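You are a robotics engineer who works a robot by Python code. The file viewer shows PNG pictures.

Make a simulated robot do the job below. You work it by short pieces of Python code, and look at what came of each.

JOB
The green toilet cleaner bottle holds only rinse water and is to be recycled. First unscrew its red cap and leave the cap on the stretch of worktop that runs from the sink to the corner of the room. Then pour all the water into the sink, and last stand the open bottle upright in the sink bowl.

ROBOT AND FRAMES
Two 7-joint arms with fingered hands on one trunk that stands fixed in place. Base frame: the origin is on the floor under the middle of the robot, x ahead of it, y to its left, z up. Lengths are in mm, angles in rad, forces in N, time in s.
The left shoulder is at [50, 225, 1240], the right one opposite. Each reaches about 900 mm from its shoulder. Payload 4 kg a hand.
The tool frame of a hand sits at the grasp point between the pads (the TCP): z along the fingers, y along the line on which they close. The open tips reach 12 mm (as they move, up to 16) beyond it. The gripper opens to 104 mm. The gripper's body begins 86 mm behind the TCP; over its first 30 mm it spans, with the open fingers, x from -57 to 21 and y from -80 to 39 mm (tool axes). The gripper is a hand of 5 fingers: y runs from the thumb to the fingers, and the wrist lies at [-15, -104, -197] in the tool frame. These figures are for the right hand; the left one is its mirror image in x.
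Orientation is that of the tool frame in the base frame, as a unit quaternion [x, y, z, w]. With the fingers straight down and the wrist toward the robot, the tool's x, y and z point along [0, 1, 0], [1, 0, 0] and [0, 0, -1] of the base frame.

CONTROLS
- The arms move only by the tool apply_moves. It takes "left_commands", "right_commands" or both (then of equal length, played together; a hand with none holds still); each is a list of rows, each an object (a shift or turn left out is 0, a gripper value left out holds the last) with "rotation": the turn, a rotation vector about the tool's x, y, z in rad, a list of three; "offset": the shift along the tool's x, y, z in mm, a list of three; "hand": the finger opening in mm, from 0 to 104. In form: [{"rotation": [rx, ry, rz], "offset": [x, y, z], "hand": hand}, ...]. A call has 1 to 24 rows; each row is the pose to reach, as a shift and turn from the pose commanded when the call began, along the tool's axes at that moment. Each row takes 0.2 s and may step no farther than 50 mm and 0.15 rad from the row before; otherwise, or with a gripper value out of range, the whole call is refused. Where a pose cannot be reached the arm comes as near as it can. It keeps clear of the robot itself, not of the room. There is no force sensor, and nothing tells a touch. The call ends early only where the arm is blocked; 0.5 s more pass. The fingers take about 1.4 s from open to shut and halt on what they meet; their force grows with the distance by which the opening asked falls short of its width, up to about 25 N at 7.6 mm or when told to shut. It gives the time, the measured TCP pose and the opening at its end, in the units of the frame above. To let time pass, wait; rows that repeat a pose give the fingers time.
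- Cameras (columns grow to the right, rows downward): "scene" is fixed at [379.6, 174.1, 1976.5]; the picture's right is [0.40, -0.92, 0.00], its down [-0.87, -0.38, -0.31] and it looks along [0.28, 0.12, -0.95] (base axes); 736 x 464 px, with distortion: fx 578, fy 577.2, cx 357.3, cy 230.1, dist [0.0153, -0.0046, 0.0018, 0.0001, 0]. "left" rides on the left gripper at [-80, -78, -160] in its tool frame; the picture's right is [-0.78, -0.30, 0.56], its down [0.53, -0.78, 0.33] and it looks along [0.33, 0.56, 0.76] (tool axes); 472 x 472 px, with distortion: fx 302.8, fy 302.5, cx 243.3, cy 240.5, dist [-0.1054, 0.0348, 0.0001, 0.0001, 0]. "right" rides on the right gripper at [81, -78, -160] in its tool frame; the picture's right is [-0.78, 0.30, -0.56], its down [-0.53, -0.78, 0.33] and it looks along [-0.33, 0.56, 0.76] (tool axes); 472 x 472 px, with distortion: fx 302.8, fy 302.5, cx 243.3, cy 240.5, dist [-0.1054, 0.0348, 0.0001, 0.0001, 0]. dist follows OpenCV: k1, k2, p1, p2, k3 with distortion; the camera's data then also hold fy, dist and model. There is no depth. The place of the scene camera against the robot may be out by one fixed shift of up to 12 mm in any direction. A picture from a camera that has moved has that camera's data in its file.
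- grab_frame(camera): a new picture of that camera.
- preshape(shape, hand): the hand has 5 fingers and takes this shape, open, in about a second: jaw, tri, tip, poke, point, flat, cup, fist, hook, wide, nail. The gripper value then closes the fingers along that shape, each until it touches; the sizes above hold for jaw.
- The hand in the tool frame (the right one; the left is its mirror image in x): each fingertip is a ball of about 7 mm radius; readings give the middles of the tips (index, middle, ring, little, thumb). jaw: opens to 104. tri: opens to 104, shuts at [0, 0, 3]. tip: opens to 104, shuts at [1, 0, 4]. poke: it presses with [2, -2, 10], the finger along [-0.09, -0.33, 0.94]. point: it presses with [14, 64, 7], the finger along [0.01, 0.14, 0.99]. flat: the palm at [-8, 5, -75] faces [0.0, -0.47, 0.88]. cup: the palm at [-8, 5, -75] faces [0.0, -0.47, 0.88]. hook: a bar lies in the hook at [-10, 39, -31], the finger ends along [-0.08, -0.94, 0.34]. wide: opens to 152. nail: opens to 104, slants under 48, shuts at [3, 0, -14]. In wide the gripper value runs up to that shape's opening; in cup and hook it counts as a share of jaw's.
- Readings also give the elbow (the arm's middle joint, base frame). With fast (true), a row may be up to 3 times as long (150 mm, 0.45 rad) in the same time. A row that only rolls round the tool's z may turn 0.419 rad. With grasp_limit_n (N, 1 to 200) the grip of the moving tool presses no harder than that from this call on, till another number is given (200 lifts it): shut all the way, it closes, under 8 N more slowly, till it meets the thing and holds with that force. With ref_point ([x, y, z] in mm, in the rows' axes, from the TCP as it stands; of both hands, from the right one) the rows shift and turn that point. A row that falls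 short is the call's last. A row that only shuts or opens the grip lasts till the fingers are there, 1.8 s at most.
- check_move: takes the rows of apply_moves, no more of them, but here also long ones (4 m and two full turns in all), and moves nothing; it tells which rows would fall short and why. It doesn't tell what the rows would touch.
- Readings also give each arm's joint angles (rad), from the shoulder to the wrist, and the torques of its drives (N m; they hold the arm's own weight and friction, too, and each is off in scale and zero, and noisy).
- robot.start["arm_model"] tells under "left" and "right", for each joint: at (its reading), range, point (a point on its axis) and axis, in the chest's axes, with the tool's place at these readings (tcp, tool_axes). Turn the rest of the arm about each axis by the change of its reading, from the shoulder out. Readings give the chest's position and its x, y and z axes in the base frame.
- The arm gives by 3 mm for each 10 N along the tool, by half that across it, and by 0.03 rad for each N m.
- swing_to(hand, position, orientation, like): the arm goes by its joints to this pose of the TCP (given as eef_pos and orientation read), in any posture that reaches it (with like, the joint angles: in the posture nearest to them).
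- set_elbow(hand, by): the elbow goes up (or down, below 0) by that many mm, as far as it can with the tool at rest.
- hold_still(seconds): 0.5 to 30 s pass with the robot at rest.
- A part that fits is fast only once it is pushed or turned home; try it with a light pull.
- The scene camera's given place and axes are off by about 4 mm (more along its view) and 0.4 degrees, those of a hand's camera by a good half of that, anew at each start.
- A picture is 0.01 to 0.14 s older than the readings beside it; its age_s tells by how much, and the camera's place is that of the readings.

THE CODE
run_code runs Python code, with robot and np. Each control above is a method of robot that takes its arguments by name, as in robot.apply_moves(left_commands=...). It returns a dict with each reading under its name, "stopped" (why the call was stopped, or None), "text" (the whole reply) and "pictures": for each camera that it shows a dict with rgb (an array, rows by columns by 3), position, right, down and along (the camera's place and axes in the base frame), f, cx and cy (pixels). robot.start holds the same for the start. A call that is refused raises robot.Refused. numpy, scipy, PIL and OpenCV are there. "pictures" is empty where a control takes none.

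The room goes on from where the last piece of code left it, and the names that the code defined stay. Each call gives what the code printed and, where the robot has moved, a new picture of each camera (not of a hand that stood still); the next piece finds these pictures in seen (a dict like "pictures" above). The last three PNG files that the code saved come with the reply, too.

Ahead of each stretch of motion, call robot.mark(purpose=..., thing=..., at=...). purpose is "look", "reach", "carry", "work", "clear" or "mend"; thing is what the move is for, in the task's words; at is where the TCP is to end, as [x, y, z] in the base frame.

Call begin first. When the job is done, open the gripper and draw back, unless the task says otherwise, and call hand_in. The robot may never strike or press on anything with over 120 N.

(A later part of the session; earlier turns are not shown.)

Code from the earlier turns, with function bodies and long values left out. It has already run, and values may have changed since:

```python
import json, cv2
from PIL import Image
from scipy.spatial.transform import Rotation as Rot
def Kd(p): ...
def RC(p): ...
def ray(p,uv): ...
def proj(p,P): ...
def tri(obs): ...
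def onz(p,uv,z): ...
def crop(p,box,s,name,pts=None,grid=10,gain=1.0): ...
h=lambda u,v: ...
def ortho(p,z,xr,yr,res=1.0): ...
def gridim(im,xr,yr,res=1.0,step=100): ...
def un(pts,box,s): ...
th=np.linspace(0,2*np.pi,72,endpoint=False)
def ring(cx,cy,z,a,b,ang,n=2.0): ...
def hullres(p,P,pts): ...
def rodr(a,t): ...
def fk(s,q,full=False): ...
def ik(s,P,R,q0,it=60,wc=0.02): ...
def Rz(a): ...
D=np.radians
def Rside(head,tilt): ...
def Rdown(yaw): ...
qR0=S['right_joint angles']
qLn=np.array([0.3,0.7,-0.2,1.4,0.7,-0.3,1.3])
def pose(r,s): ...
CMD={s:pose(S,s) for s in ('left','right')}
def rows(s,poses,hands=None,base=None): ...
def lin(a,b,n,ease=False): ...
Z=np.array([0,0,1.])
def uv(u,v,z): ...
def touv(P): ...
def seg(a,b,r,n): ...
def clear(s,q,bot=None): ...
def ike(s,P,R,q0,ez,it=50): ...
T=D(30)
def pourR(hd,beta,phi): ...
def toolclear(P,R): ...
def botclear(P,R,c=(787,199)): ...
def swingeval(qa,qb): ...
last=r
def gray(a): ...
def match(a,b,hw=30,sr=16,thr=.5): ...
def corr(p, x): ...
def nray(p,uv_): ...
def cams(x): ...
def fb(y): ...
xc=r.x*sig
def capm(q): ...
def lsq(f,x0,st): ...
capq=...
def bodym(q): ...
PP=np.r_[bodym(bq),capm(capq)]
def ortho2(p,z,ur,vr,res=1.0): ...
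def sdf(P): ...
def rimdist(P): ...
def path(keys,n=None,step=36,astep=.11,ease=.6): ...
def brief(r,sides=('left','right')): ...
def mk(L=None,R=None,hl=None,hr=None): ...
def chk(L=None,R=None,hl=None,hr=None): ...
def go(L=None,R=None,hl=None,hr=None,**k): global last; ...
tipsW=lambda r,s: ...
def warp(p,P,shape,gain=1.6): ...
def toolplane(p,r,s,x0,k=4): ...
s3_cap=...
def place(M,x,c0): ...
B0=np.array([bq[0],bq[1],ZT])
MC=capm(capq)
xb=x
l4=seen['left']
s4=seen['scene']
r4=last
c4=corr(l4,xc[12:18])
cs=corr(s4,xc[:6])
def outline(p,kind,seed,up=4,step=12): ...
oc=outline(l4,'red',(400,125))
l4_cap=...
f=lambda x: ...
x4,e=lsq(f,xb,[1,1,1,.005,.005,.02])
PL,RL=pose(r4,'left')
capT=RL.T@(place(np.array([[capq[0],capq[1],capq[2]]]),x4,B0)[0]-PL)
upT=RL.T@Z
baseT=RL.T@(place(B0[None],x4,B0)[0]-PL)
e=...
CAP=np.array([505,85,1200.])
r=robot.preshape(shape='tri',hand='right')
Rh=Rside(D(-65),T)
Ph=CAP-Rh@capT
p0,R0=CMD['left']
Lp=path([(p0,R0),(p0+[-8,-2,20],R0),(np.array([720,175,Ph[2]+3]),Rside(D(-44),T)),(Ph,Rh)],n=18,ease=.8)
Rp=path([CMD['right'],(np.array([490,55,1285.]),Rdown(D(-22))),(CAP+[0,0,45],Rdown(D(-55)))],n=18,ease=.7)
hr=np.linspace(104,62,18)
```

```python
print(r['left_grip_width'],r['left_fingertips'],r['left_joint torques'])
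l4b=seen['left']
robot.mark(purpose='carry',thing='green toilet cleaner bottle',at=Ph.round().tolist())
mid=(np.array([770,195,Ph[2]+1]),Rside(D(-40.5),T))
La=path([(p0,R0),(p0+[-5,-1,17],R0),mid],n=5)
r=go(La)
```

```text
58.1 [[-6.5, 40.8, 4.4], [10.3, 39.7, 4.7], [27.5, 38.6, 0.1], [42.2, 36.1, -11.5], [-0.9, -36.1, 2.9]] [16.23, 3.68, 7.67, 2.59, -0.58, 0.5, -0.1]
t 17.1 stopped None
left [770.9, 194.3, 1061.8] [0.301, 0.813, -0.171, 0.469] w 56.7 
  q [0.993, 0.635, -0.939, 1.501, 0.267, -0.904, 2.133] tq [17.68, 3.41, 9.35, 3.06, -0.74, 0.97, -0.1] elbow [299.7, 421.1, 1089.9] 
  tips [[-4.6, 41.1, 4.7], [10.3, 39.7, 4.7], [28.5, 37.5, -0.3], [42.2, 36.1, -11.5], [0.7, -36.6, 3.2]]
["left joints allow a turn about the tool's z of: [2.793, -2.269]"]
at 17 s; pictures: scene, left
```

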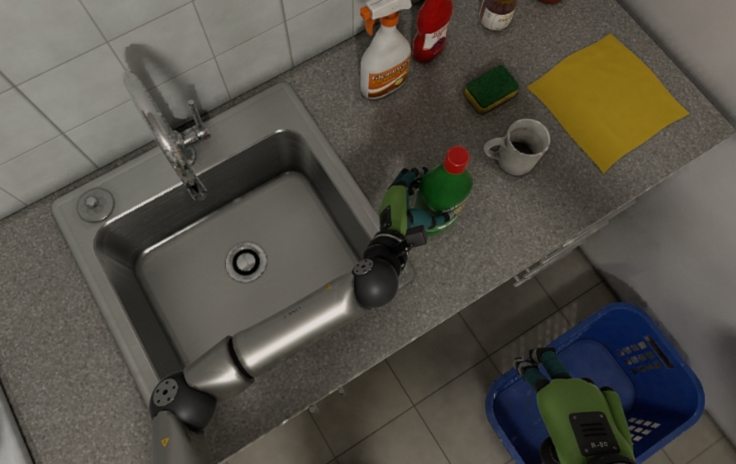

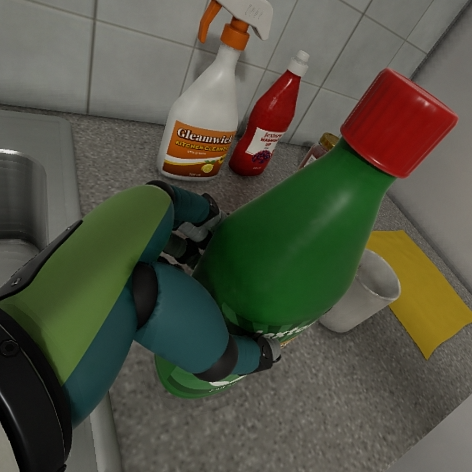

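```python
Lp=path([CMD['left'],(Ph,Rh)],n=14,ease=.8)
Rp=path([CMD['right'],(np.array([490,55,1285.]),Rdown(D(-22))),(CAP+[0,0,45],Rdown(D(-55)))],n=14,ease=.5)
hr=np.linspace(102,62,14)
r=go(Lp,Rp,None,hr)
```

```text
t 20.2 stopped None
left [498.0, 94.5, 1059.7] [0.464, 0.731, -0.269, 0.422] w 56.7 
  q [0.71, 0.984, -0.97, 2.368, 0.251, -0.979, 2.227] tq [9.91, 6.45, 8.14, 2.66, -0.81, 0.86, -0.06] elbow [192.4, 505.4, 1089.0] 
  tips [[-4.6, 41.1, 4.7], [10.3, 39.7, 4.7], [28.5, 37.5, -0.3], [42.2, 36.1, -11.5], [1.2, -35.8, 2.7]]
right [505.4, 85.8, 1244.3] [0.953, 0.302, -0.002, 0.002] w 63.3 
  q [2.211, -0.159, -1.78, 1.216, 1.747, -1.93, 2.162] tq [15.52, 5.18, 6.69, -4.01, -0.89, -0.35, -0.03] elbow [327.5, -148.9, 1443.6] 
  tips [[9.6, 38.2, 3.9], [-9.4, 38.0, 4.2], [-25.4, -7.1, -55.6], [-37.8, -8.1, -61.8], [0.6, -38.9, 3.1]]
["left joints allow a turn about the tool's z of: [6.283, -1.571]", "right joints allow a turn about the tool's z of: [0.349, -3.665]"]
at 20 s; pictures: scene, right, left
```

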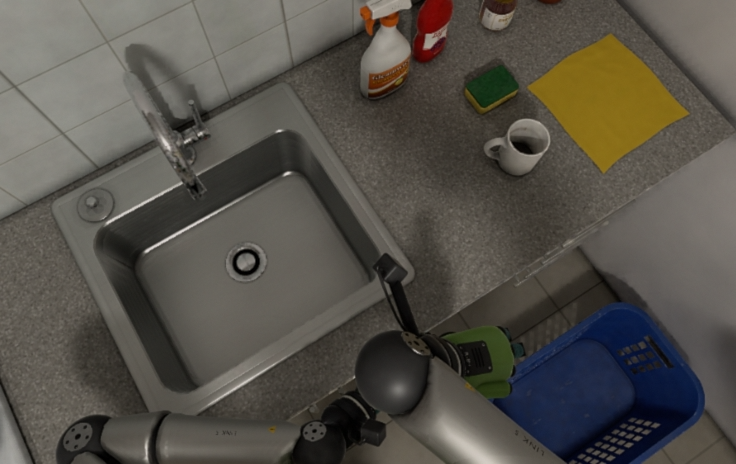

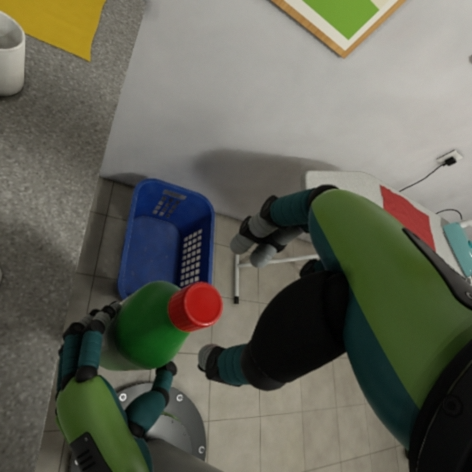

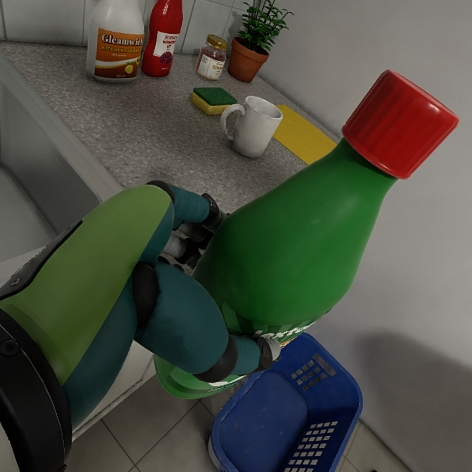

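```python
l5=seen['left'];rr5=seen['right'];r5=last
c5=corr(l5,xc[12:18]);cr5=corr(rr5,xc[6:12])
PL,RL=pose(r5,'left')
def capmodel(top,up,rad=17.3,H=29.):
    up=up/np.linalg.norm(up);a=np.cross(up,[1,0,0]);a/=np.linalg.norm(a);b=np.cross(up,a);cir=np.outer(np.cos(th),a)+np.outer(np.sin(th),b)
    return np.r_[top+cir*(rad-1.5),top-1.5*up+cir*rad,top-(H-1)*up+cir*rad,top-H*up+cir*(rad-1)]
M=capmodel(PL+RL@capT,RL@upT);print(PL+RL@capT)
crop(rr5,(140,200,290,400),5,'a.png',gain=1.3,pts=np.r_[proj(cr5,M),proj(cr5,tipsW(r5,'right')),proj(cr5,tipsW(r5,'left'))])
crop(l5,(320,50,472,200),6,'b.png',gain=1.5,pts=proj(c5,M))
```

```text
[ 503.94   86.5  1199.01]
at 20 s; pictures: a.png, b.png
```

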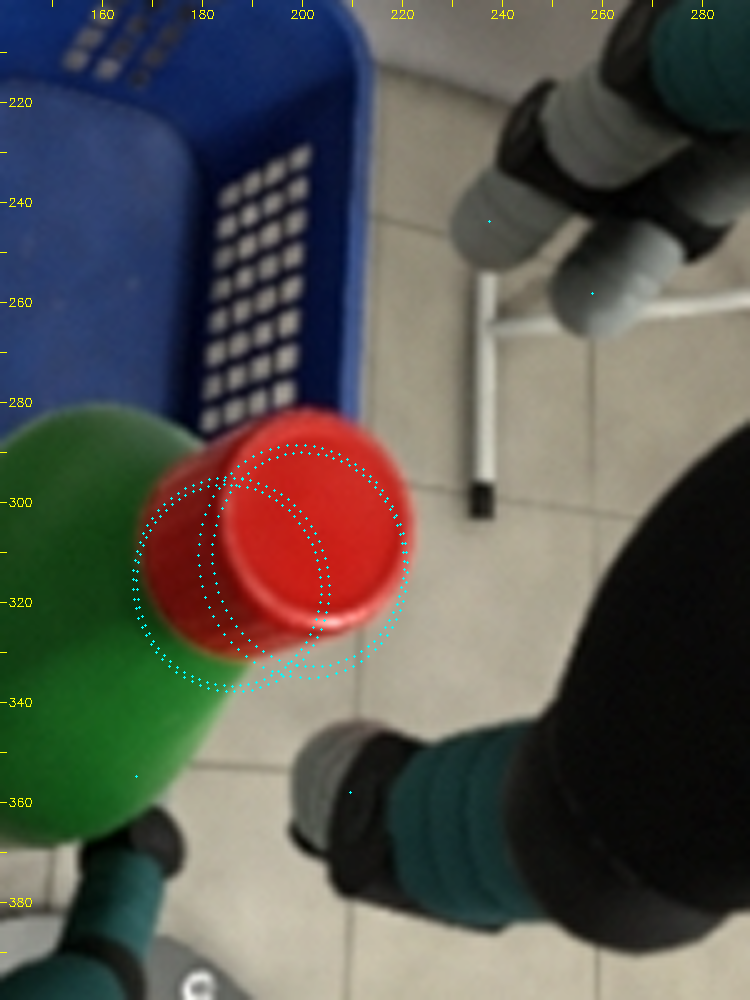

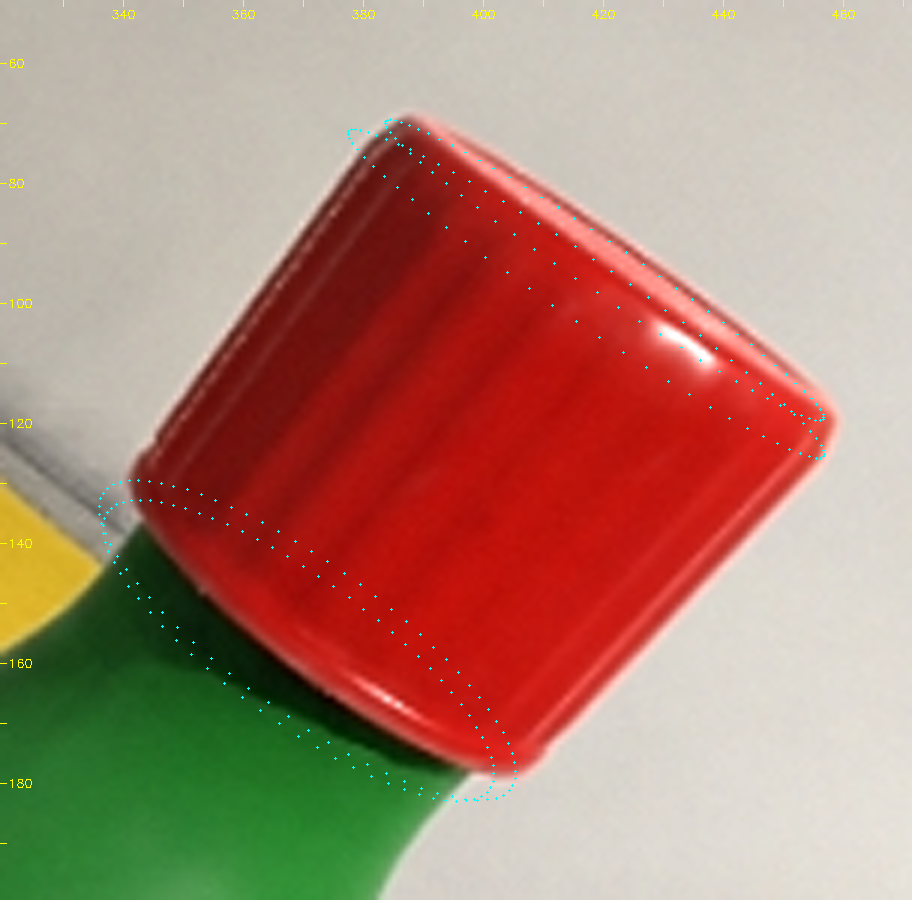

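```python
r5_cap=un([(305,408),(360,423),(400,465),(414,520),(400,580),(355,627),(300,647),(240,661),(190,643),(152,600),(138,545),(148,492),(180,459),(230,433),(270,413)],(140,200),5)
l5_cap=un([(412,114),(470,140),(600,222),(720,308),(810,382),(838,420),(825,462),(700,592),(560,735),(530,770),(495,774),(400,738),(290,665),(200,585),(140,515),(130,480),(155,440),(260,295),(375,142)],(320,50),6)
def capm2(q): return capmodel(q[:3],np.array([q[3],q[4],1]),q[5],q[6])
f=lambda q:np.r_[hullres(cr5,capm2(q),r5_cap),np.array(hullres(c5,capm2(q),l5_cap))*.7,q[3:5]*20]
cq,e=lsq(f,[505,83,1199,0,0,17,28],[1,1,1,.02,.02,.5,.5]);print(cq,np.degrees(cq[3:5]),e)
M=capm2(cq)
crop(rr5,(140,200,290,400),5,'a.png',gain=1.3,pts=np.r_[proj(cr5,M),proj(cr5,tipsW(r5,'right')),proj(cr5,tipsW(r5,'left'))])
crop(l5,(320,50,472,200),6,'b.png',gain=1.5,pts=proj(c5,M))
print('cmd vs meas',pose(r5,'right')[0]-CMD['right'][0],Rot.from_matrix(pose(r5,'right')[1]@CMD['right'][1].T).as_rotvec(degrees=True),pose(r5,'left')[0]-CMD['left'][0],Rot.from_matrix(pose(r5,'left')[1]@CMD['left'][1].T).as_rotvec(degrees=True))
```

```text
[ 508.87   82.83 1199.6     0.02   -0.03   17.52   28.5 ] [ 1.15 -1.67] 0.31668087830702896
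cmd vs meas [ 0.4  0.8 -0.7] [-0.29  0.15  0.17] [-1.23  1.27 -1.  ] [-0.09  0.06  0.13]
at 20 s; pictures: a.png, b.png
```

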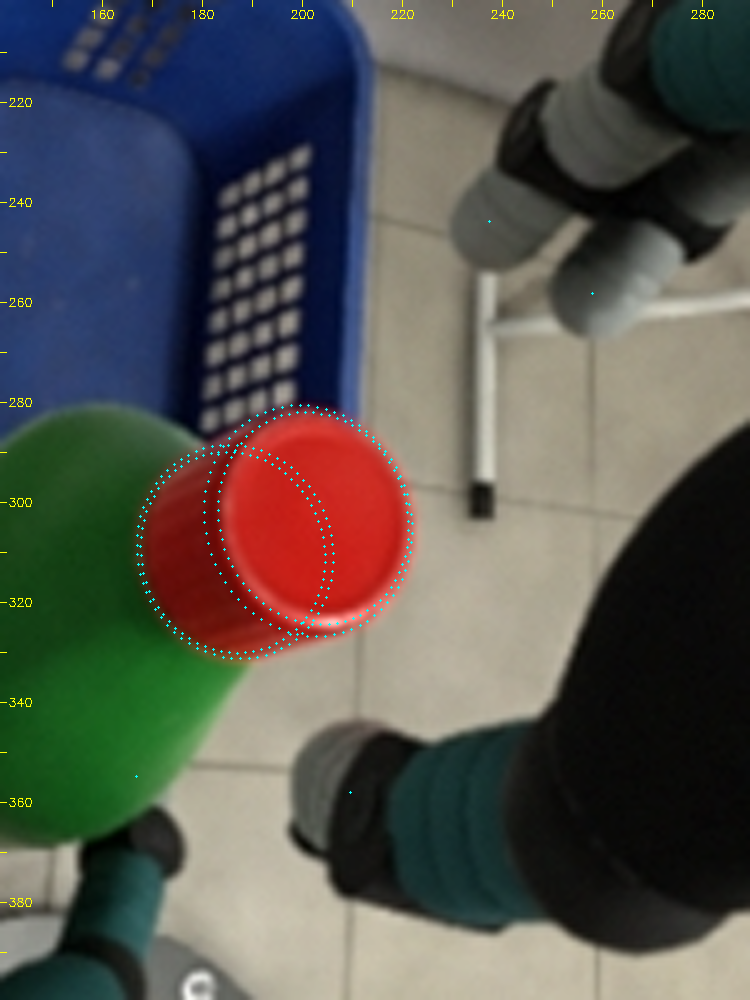

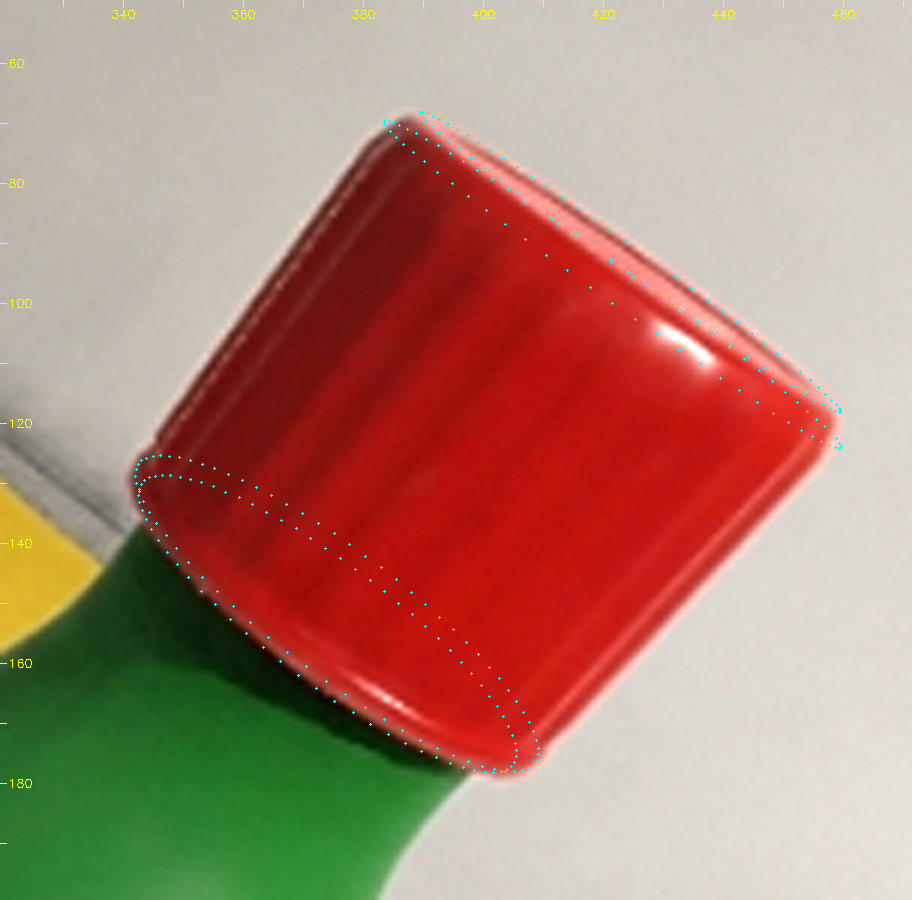

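```python
axc=np.array([.012,-.018,1]);axc/=np.linalg.norm(axc)
Rtilt=rodr(np.cross(Z,axc),np.arccos(axc[2]))
Ctop=cq[:3].copy()
def capgrip(yaw,depth=11,cen=np.array([0,1.,0])):
    R=Rtilt@Rdown(yaw);return Ctop-axc*depth-R@cen,R
tg=capgrip(D(-58));bias=np.array([.3,.5,-.5]);tg=(tg[0]-bias,tg[1])
robot.mark(purpose='reach',thing='red cap',at=tg[0].round().tolist())
Rp=path([CMD['right'],(tg[0]+[0,0,25],tg[1]),tg],n=4)
r=go(None,Rp+[tg,tg],None,[62,60,58,56,52,0])
```

```text
t 23.4 stopped None
right [508.8, 81.9, 1190.4] [0.961, 0.276, -0.001, -0.011] w 23.5 
  q [2.077, -0.131, -1.754, 1.283, 1.669, -1.927, 2.292] tq [16.62, 3.72, 7.43, -3.95, -0.76, -0.62, -0.07] elbow [353.6, -159.5, 1404.6] 
  tips [[9.8, 19.6, 4.2], [-8.0, 20.6, 4.4], [-24.1, -7.5, -60.8], [-36.6, -8.6, -67.1], [0.9, -21.4, 2.7]]
["right joints allow a turn about the tool's z of: [0.524, -3.84]"]
at 23 s; pictures: scene, right
```

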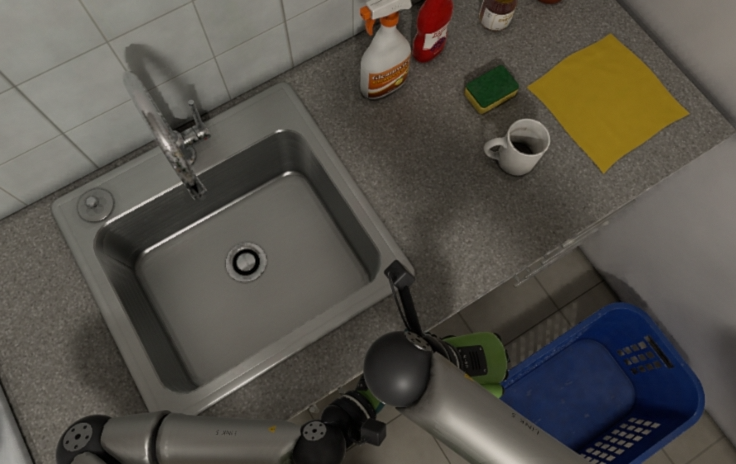

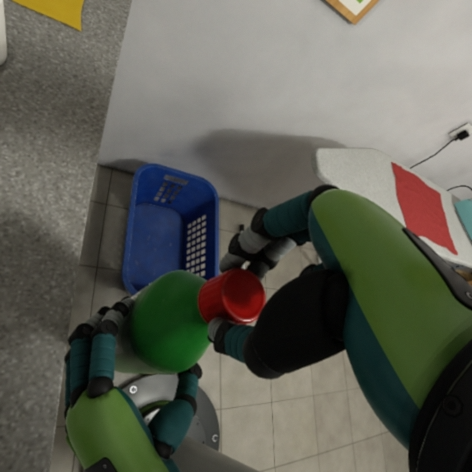

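```python
def grab(c):
    r=robot.grab_frame(camera=c);return r['pictures'][c]
rr6=seen['right'];r6=last;l6=grab('left')
def circ(t):
    t=np.array(t)[[0,1,4],:2];A=2*(t[1:]-t[0]);b=(t[1:]**2).sum(1)-(t[0]**2).sum();c=np.linalg.solve(A,b);return c,np.linalg.norm(t[0]-c)
print(circ(r6['right_fingertips']))
crop(l6,(240,0,472,240),4,'b.png',gain=1.5,pts=np.r_[proj(corr(l6,xc[12:18]),M),proj(corr(l6,xc[12:18]),tipsW(r6,'right'))])
crop(rr6,(160,220,300,380),6,'a.png',gain=1.4,pts=np.r_[proj(corr(rr6,xc[6:12]),M),proj(corr(rr6,xc[6:12]),tipsW(r6,'right'))])
```

```text
(array([-0.21,  0.31]), np.float64(21.73581015859656))
at 23 s; pictures: b.png, a.png
```

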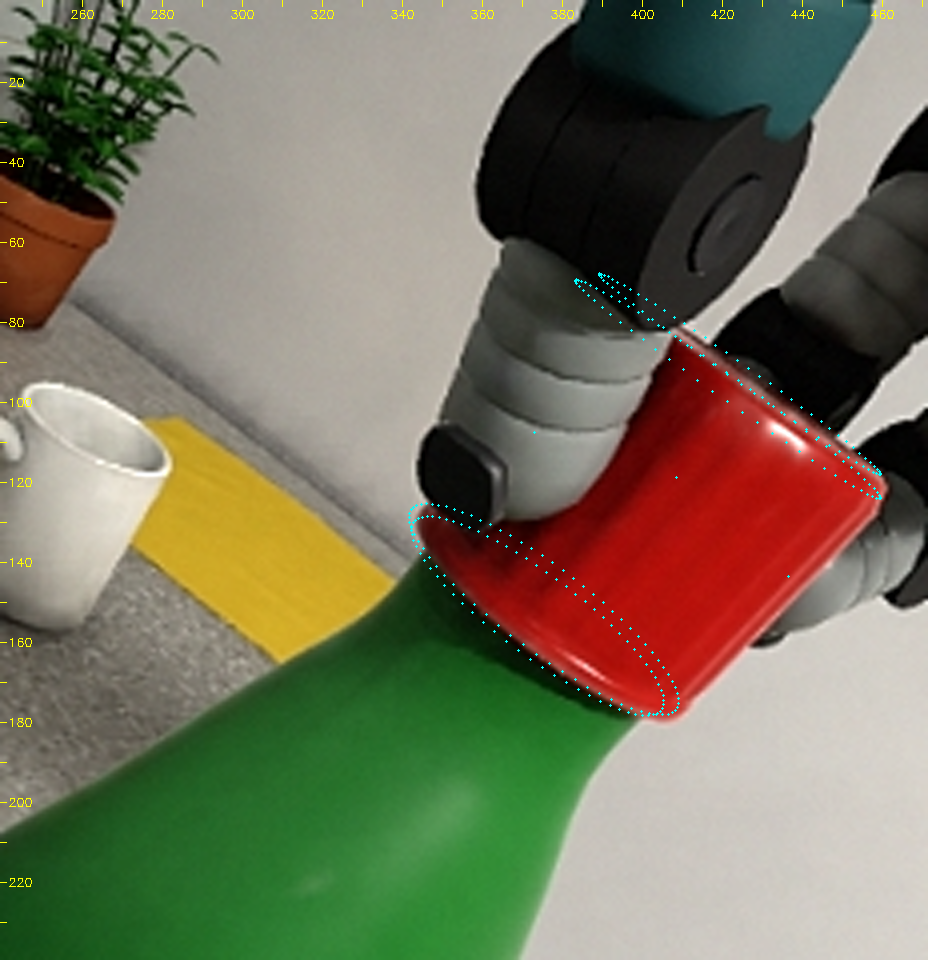

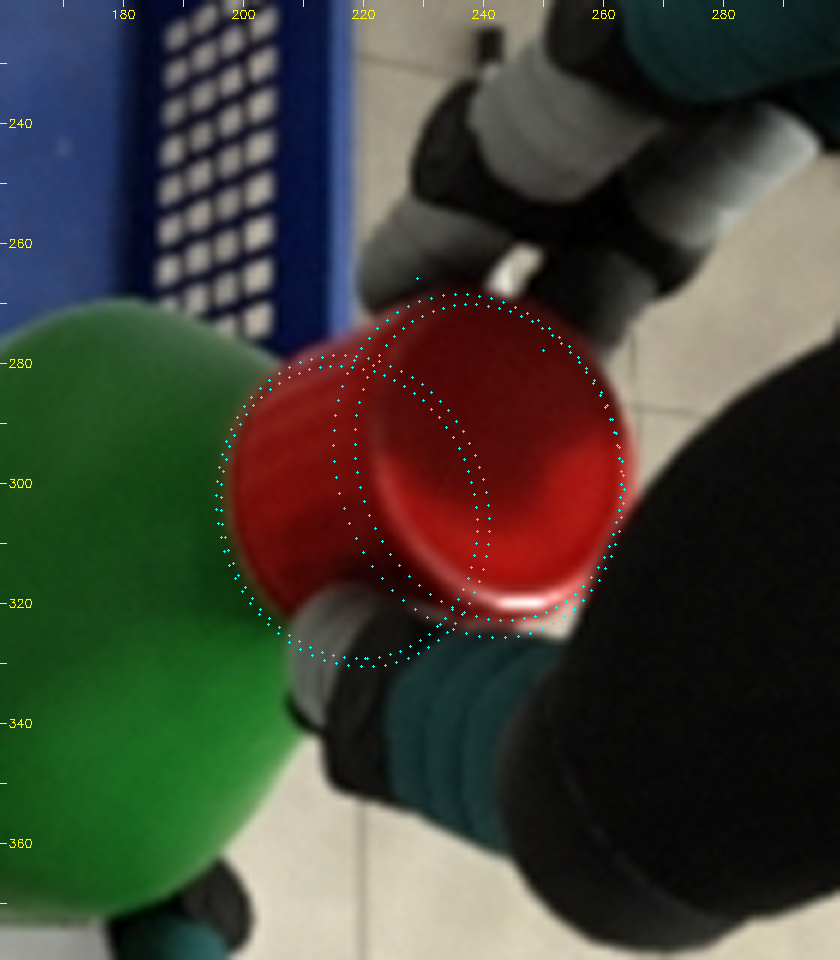

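```python
def turn(a,n,rise=0,cen=np.array([0,.3,0]),ease=.4):
    p,R=CMD['right'];c=p+R@cen;u=np.arange(1,n+1)/n;u=(1-ease)*u+ease*u*u*(3-2*u);out=[]
    for t in u:
        R2=R@Rz(-a*t);out.append((c+axc*rise*t-R2@cen,R2))
    return out
robot.mark(purpose='work',thing='red cap',at=CMD['right'][0].round().tolist())
r=go(None,turn(D(35),5,.3))
l7=grab('left');print(r['left_joint torques'],r['left_fingertips'],r['left_eef_pos'],r['left_orientation'])
Image.fromarray(np.hstack([np.clip(cv2.resize(p['rgb'],None,fx=2,fy=2,interpolation=cv2.INTER_CUBIC)*1.5,0,255).astype(np.uint8) for p in (l6,l7)])).save('a.png')
```

```text
t 24.9 stopped None
right [508.2, 81.6, 1188.9] [0.839, 0.545, 0.0, -0.009] w 23.0 
  q [2.086, 0.038, -1.707, 1.567, 1.485, -1.667, 1.89] tq [14.92, 1.4, 8.47, -2.92, -0.44, 0.35, -0.38] elbow [360.3, -220.5, 1407.2] 
  tips [[8.5, 20.1, 3.9], [-9.9, 15.4, 3.2], [-25.6, -4.9, -66.1], [-37.2, -5.2, -71.5], [12.4, -20.8, 3.3]]
["right joints allow a turn about the tool's z of: [1.222, -3.316]"]
[11.5, 4.83, 9.37, 3.86, -1.02, 1.52, -0.14] [[-4.6, 41.1, 4.7], [11.8, 39.1, 4.3], [28.8, 37.0, 0.2], [42.2, 36.1, -11.5], [-1.3, -37.6, 3.6]] [497.9, 93.9, 1059.3] [0.462, 0.733, -0.267, 0.422]
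at 25 s; pictures: scene, right, a.png
```

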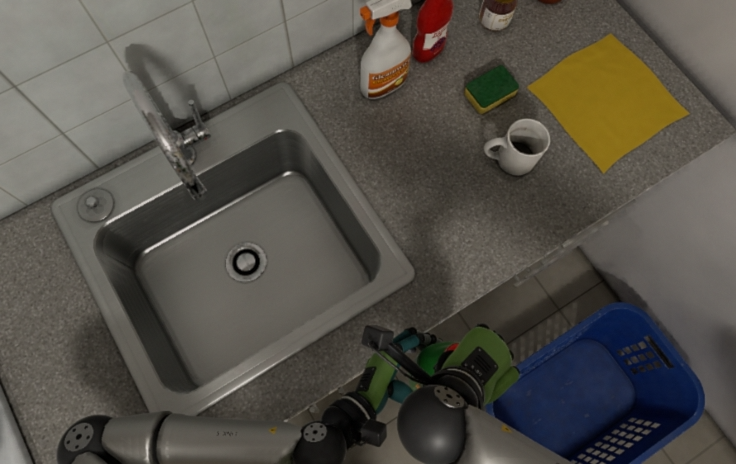

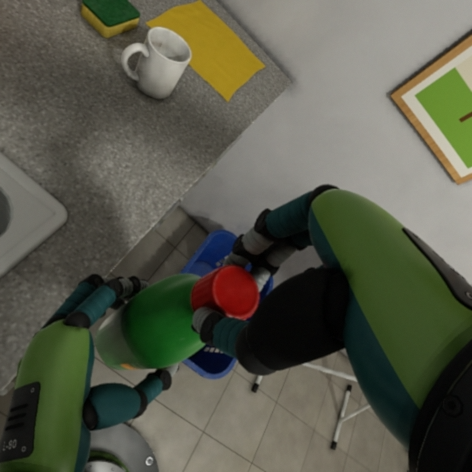

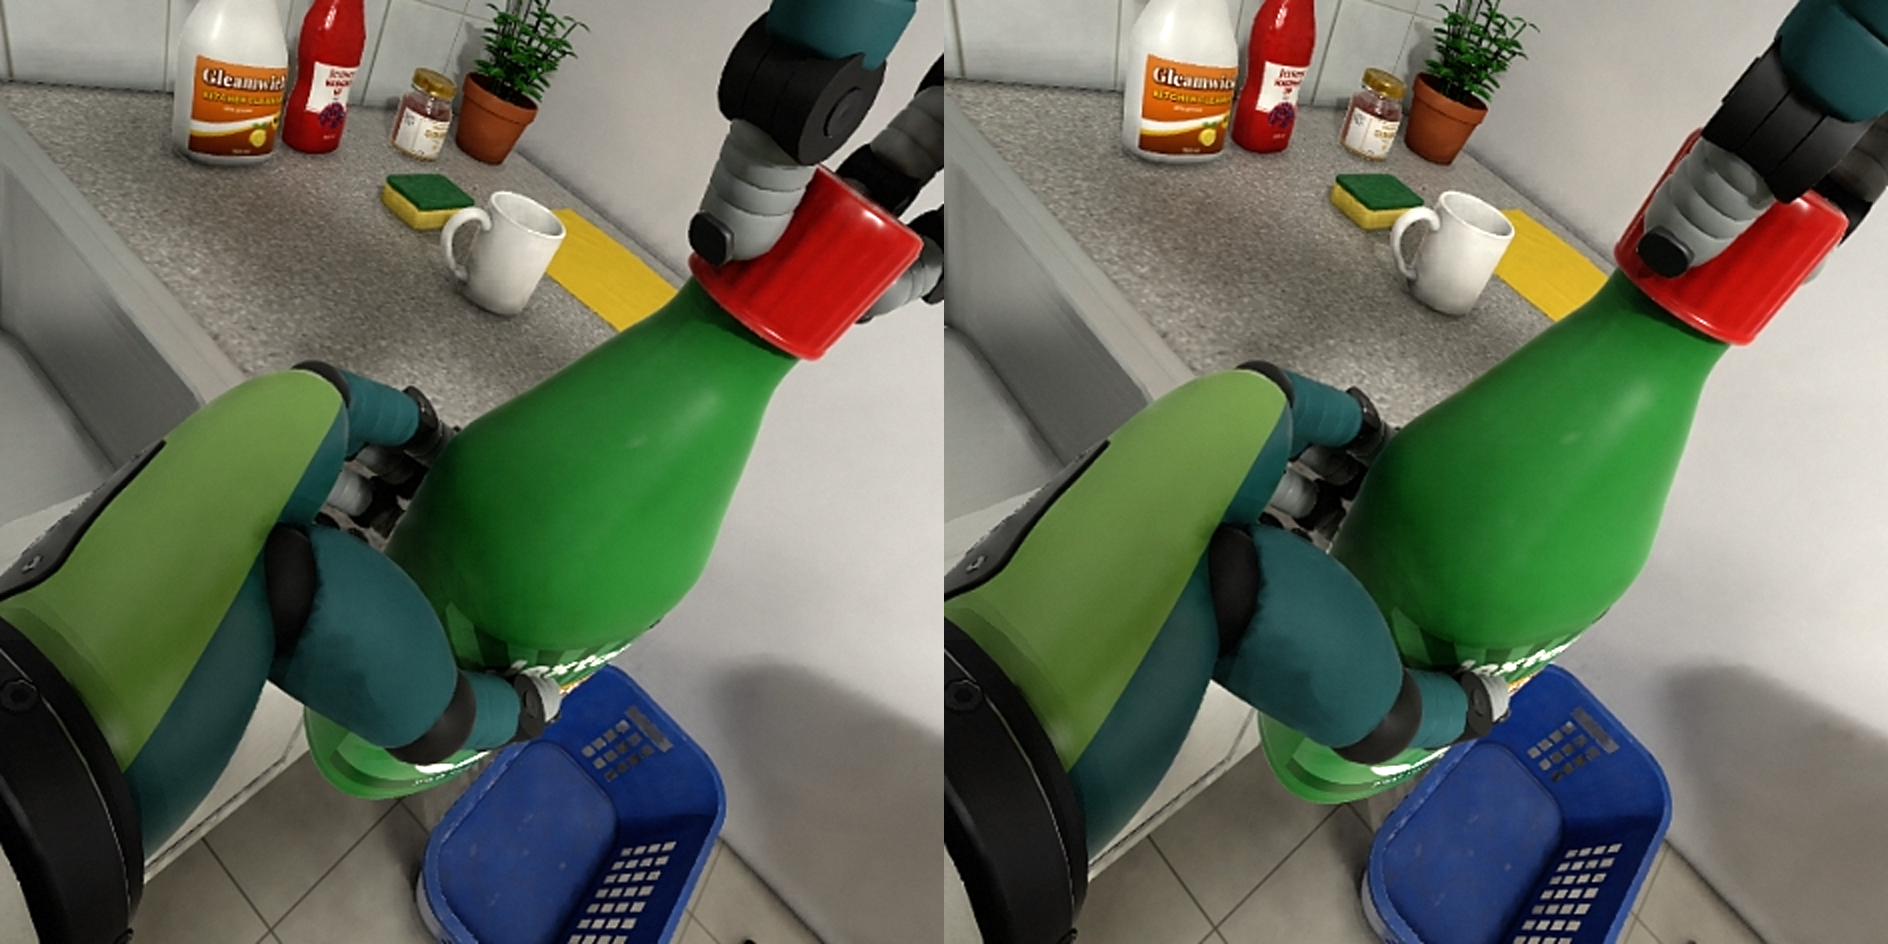

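```python
r7=last;rr7=seen['right']
def wrench(s,q,dt,at):
    P,R,pts,ax=fk(s,q,True);J=np.vstack([np.cross(ax,at-pts).T/1000,ax.T]);sg=np.array([.4,.4,.3,.25,.08,.08,.05])
    w=np.linalg.lstsq(np.r_[J.T/sg[:,None],np.diag([.05]*3+[1]*3)],np.r_[np.array(dt)/sg,np.zeros(6)],rcond=None)[0];return w
print(r6['left_joint torques'],r5['left_joint torques'],r7['left_joint torques'])
print('left exerts',wrench('left',r7['left_joint angles'],np.array(r7['left_joint torques'])-r6['left_joint torques'],Ctop-[0,0,15]))
print(circ(r7['right_fingertips']))
crop(l7,(240,0,472,240),4,'b.png',gain=1.5,pts=np.r_[proj(corr(l7,xc[12:18]),M)])
crop(rr7,(160,220,300,380),6,'a.png',gain=1.4,pts=np.r_[proj(corr(rr7,xc[6:12]),M),proj(corr(rr7,xc[6:12]),tipsW(r7,'right'))])
```

```text
[10.34, 5.53, 8.2, 2.57, -0.84, 0.67, 0.01] [9.91, 6.45, 8.14, 2.66, -0.81, 0.86, -0.06] [11.5, 4.83, 9.37, 3.86, -1.02, 1.52, -0.14]
left exerts [-0.14  0.16  3.25  0.08  0.12 -0.66]
(array([ 4.08, -0.96]), np.float64(21.516723411192153))
at 25 s; pictures: b.png, a.png
```

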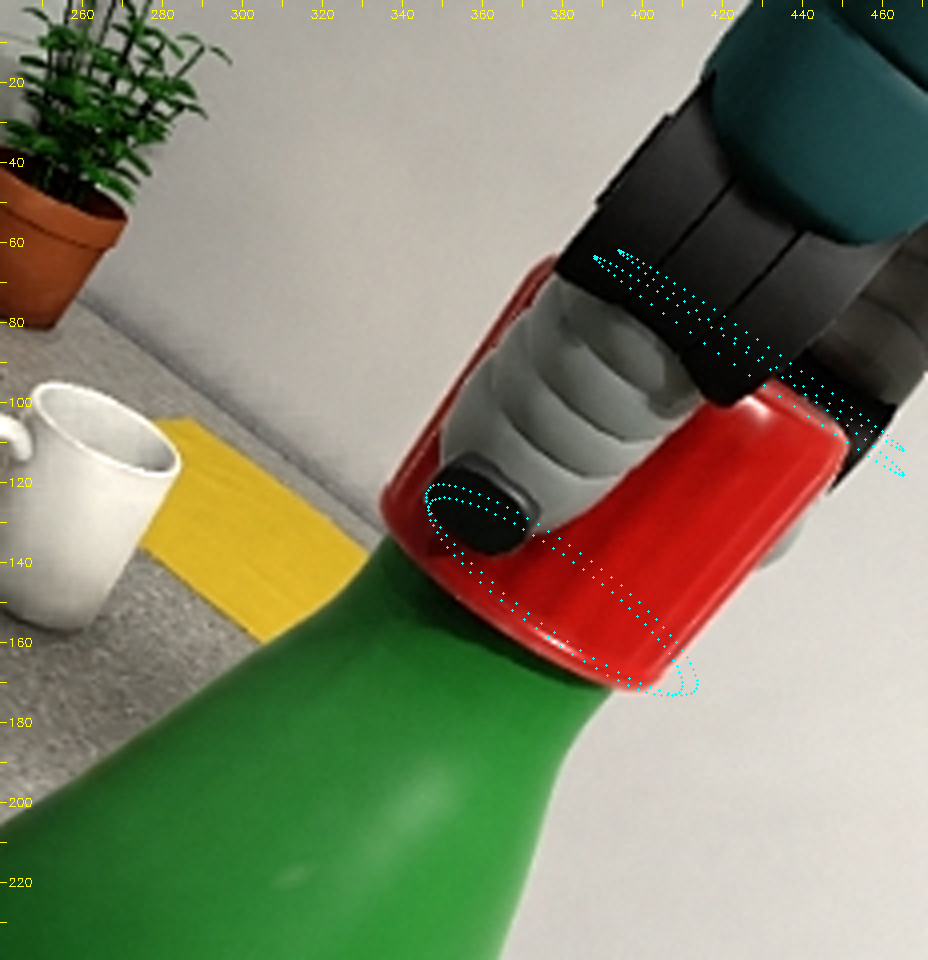

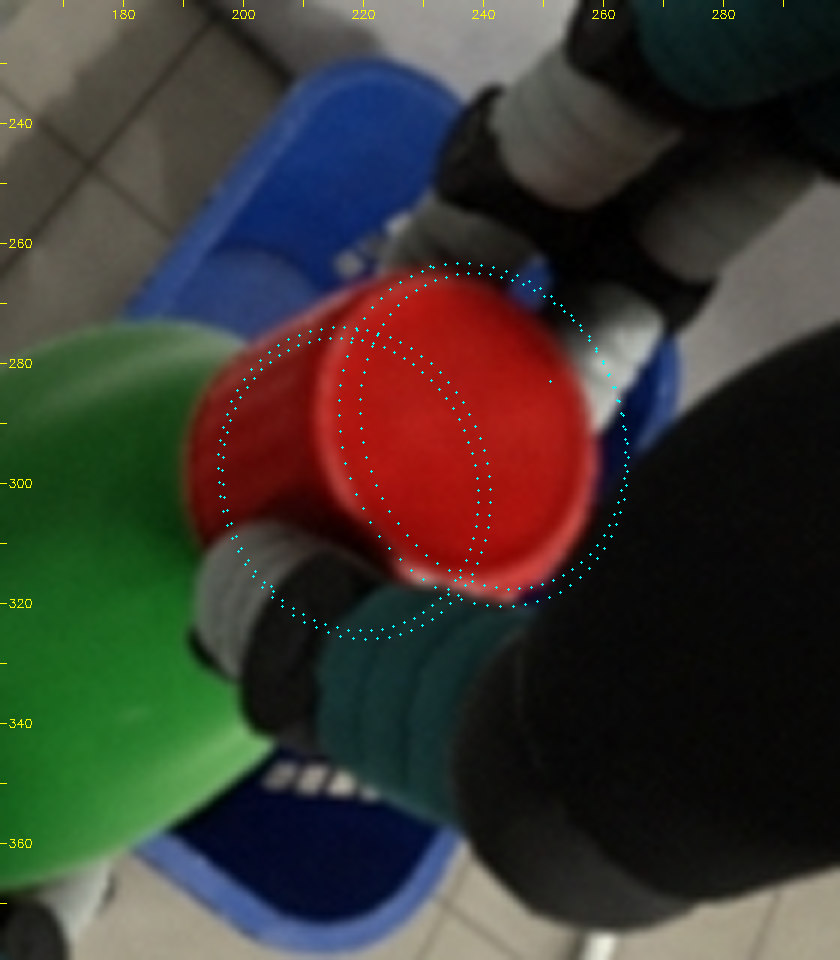

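```python
r=go(None,turn(D(25),4,.2))
l8=grab('left');print(r['left_joint torques'],r['left_fingertips'],r['left_eef_pos'],r['left_orientation']);r8=r
print('left exerts',wrench('left',r['left_joint angles'],np.array(r['left_joint torques'])-r6['left_joint torques'],Ctop-[0,0,15]),circ(r['right_fingertips']))
def side(*ps,name='a.png',k=2,g=1.5): Image.fromarray(np.hstack([np.clip(cv2.resize(p['rgb'],None,fx=k,fy=k,interpolation=cv2.INTER_CUBIC)*g,0,255).astype(np.uint8) for p in ps])).save(name)
side(l7,l8)
```

```text
t 26.2 stopped None
right [507.9, 83.1, 1188.3] [0.694, 0.72, 0.004, -0.01] w 22.5 
  q [2.046, 0.18, -1.663, 1.705, 1.396, -1.438, 1.525] tq [15.27, 2.5, 8.61, -3.22, -0.82, -0.09, 0.01] elbow [359.2, -268.3, 1397.1] 
  tips [[9.9, 17.0, 3.5], [-8.0, 22.0, 4.8], [-25.6, -4.9, -66.1], [-37.2, -5.2, -71.5], [-6.8, -21.8, 2.2]]
["right joints allow a turn about the tool's z of: [1.571, -2.793]"]
[10.79, 6.64, 9.09, 2.9, -0.93, 1.0, -0.07] [[-4.8, 40.4, 4.5], [11.8, 39.1, 4.3], [27.8, 38.1, -0.4], [42.2, 36.1, -11.5], [2.2, -37.2, 2.7]] [497.9, 93.0, 1060.1] [0.466, 0.731, -0.271, 0.419]
left exerts [-1.29  5.21  1.55  0.28  0.12 -1.01] (array([-4.45,  0.18]), np.float64(22.106568147405618))
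at 26 s; pictures: scene, right, a.png
```

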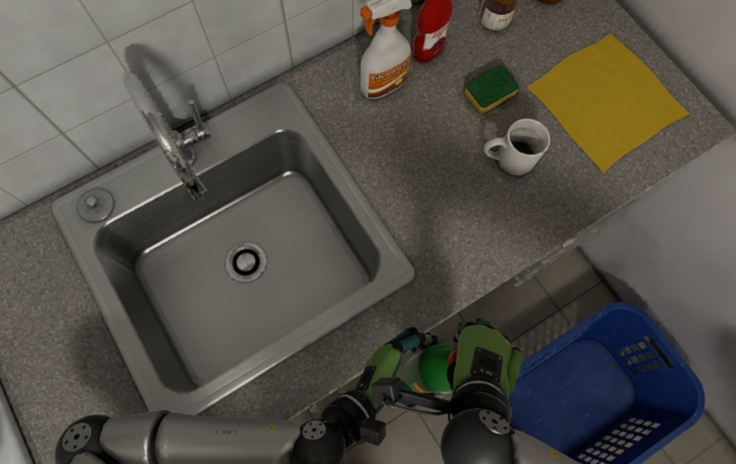

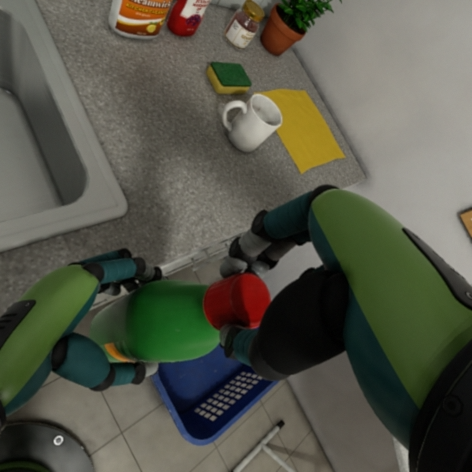

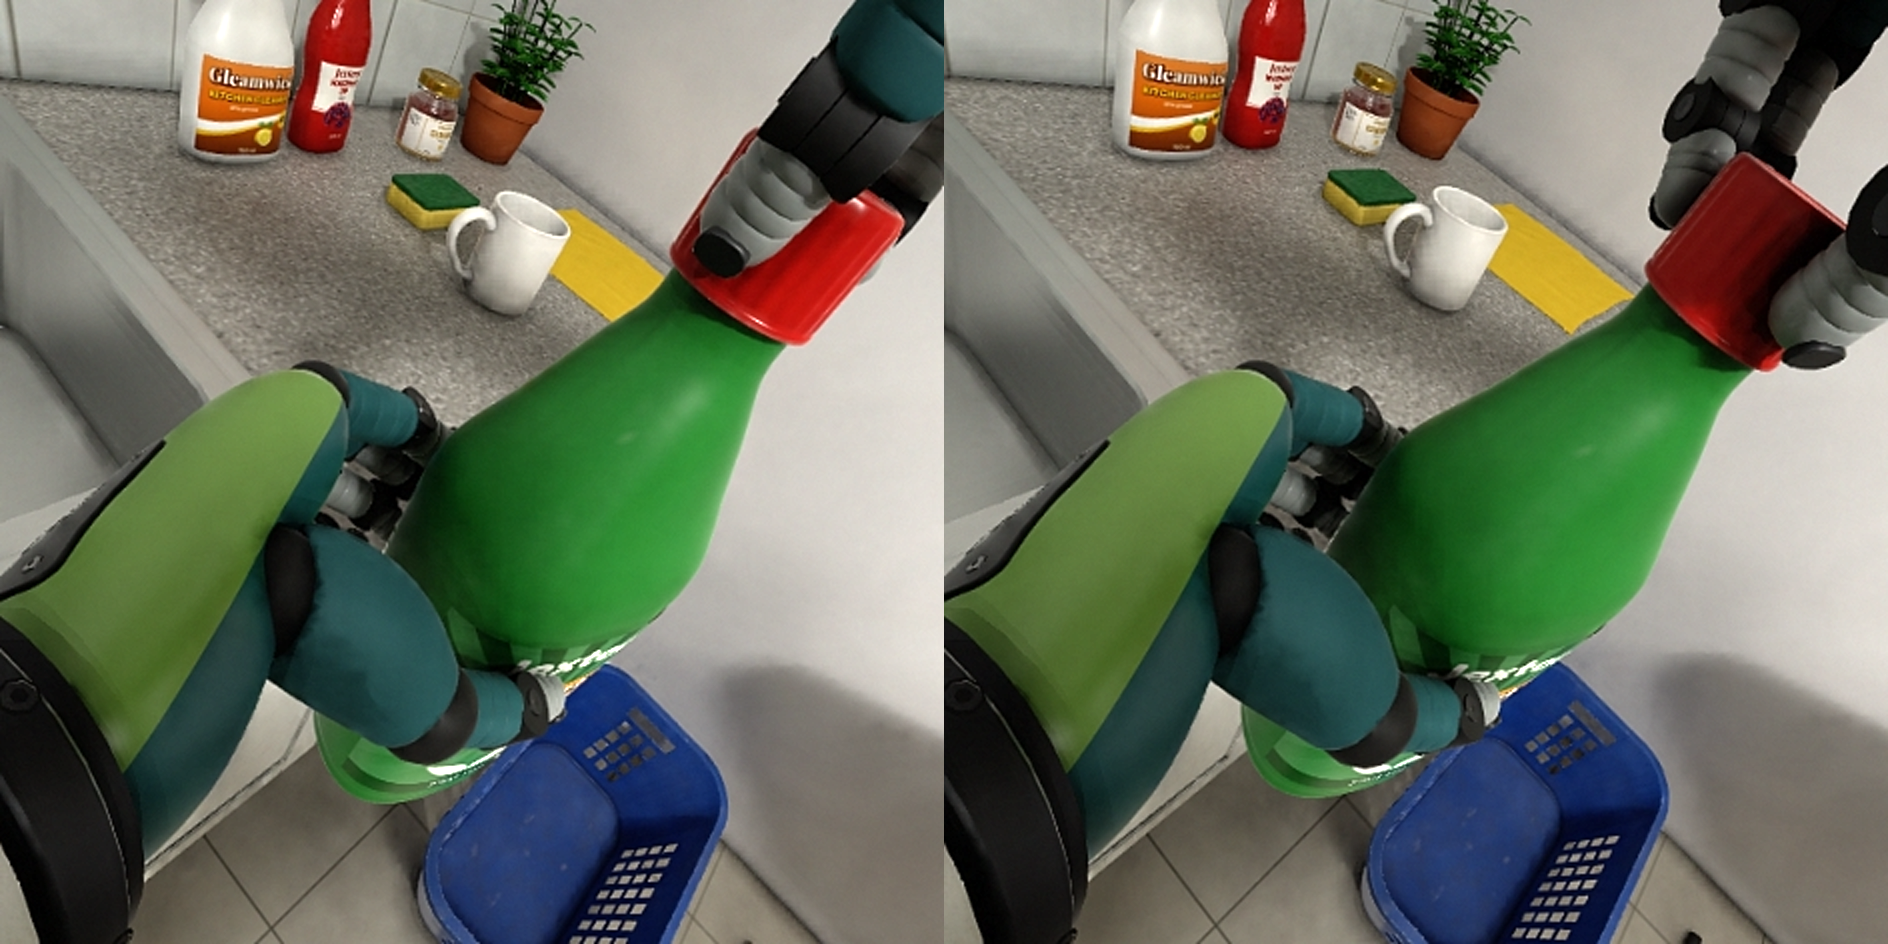

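```python
yaw_now=D(2);C0=CMD['right'][0]+CMD['right'][1]@np.array([0,.3,0])
def turn2(a,n,cen,cend,ease=.4):
    p,R=CMD['right'];c=p+R@cen;u=np.arange(1,n+1)/n;u=(1-ease)*u+ease*u*u*(3-2*u);out=[]
    for t in u:
        R2=R@Rz(-a*t);w=min(1,t*3);out.append((c+(cend-c)*np.array([w,w,t])-R2@cen,R2))
    return out
Rp=turn2(D(138),21,np.array([-3.5,.2,0]),C0+[0,0,1.5])
if chk(None,Rp):
    r=go(None,Rp);r9=r
    l9=grab('left');print(r['left_joint torques'],r['left_fingertips'],r['left_eef_pos'],r['left_orientation'],circ(r['right_fingertips']))
    side(l8,l9)
```

```text
every row is in reach
right fingertips at the last pose, as now bent (base frame): [[486.0, 84.0, 1186.0], [494.0, 100.0, 1186.0], [526.0, 94.0, 1256.0], [535.0, 103.0, 1261.0], [527.0, 71.0, 1187.0]]
t 30.9 stopped None
right [504.3, 81.3, 1191.1] [-0.422, 0.906, 0.014, -0.002] w 23.4 
  q [1.66, 0.042, -1.229, 0.991, 2.143, -1.784, -1.306] tq [18.86, 0.62, 7.23, 0.47, 0.41, -0.02, -0.04] elbow [398.7, -224.1, 1276.9] 
  tips [[8.7, 19.3, 3.7], [-8.6, 19.7, 3.8], [-25.6, -4.9, -66.1], [-37.2, -5.2, -71.5], [-0.2, -22.4, 3.7]]
["right joints allow a turn about the tool's z of: [4.014, -0.524]"]
[11.03, 6.56, 9.25, 2.81, -0.93, 1.03, 0.12] [[-5.9, 39.6, 4.1], [10.6, 39.0, 3.6], [28.0, 37.3, -0.1], [42.2, 36.1, -11.5], [1.3, -36.6, 3.1]] [498.1, 93.3, 1060.1] [0.468, 0.729, -0.266, 0.423] (array([-0.41, -0.55]), np.float64(21.846413219099095))
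at 31 s; pictures: scene, right, a.png
```

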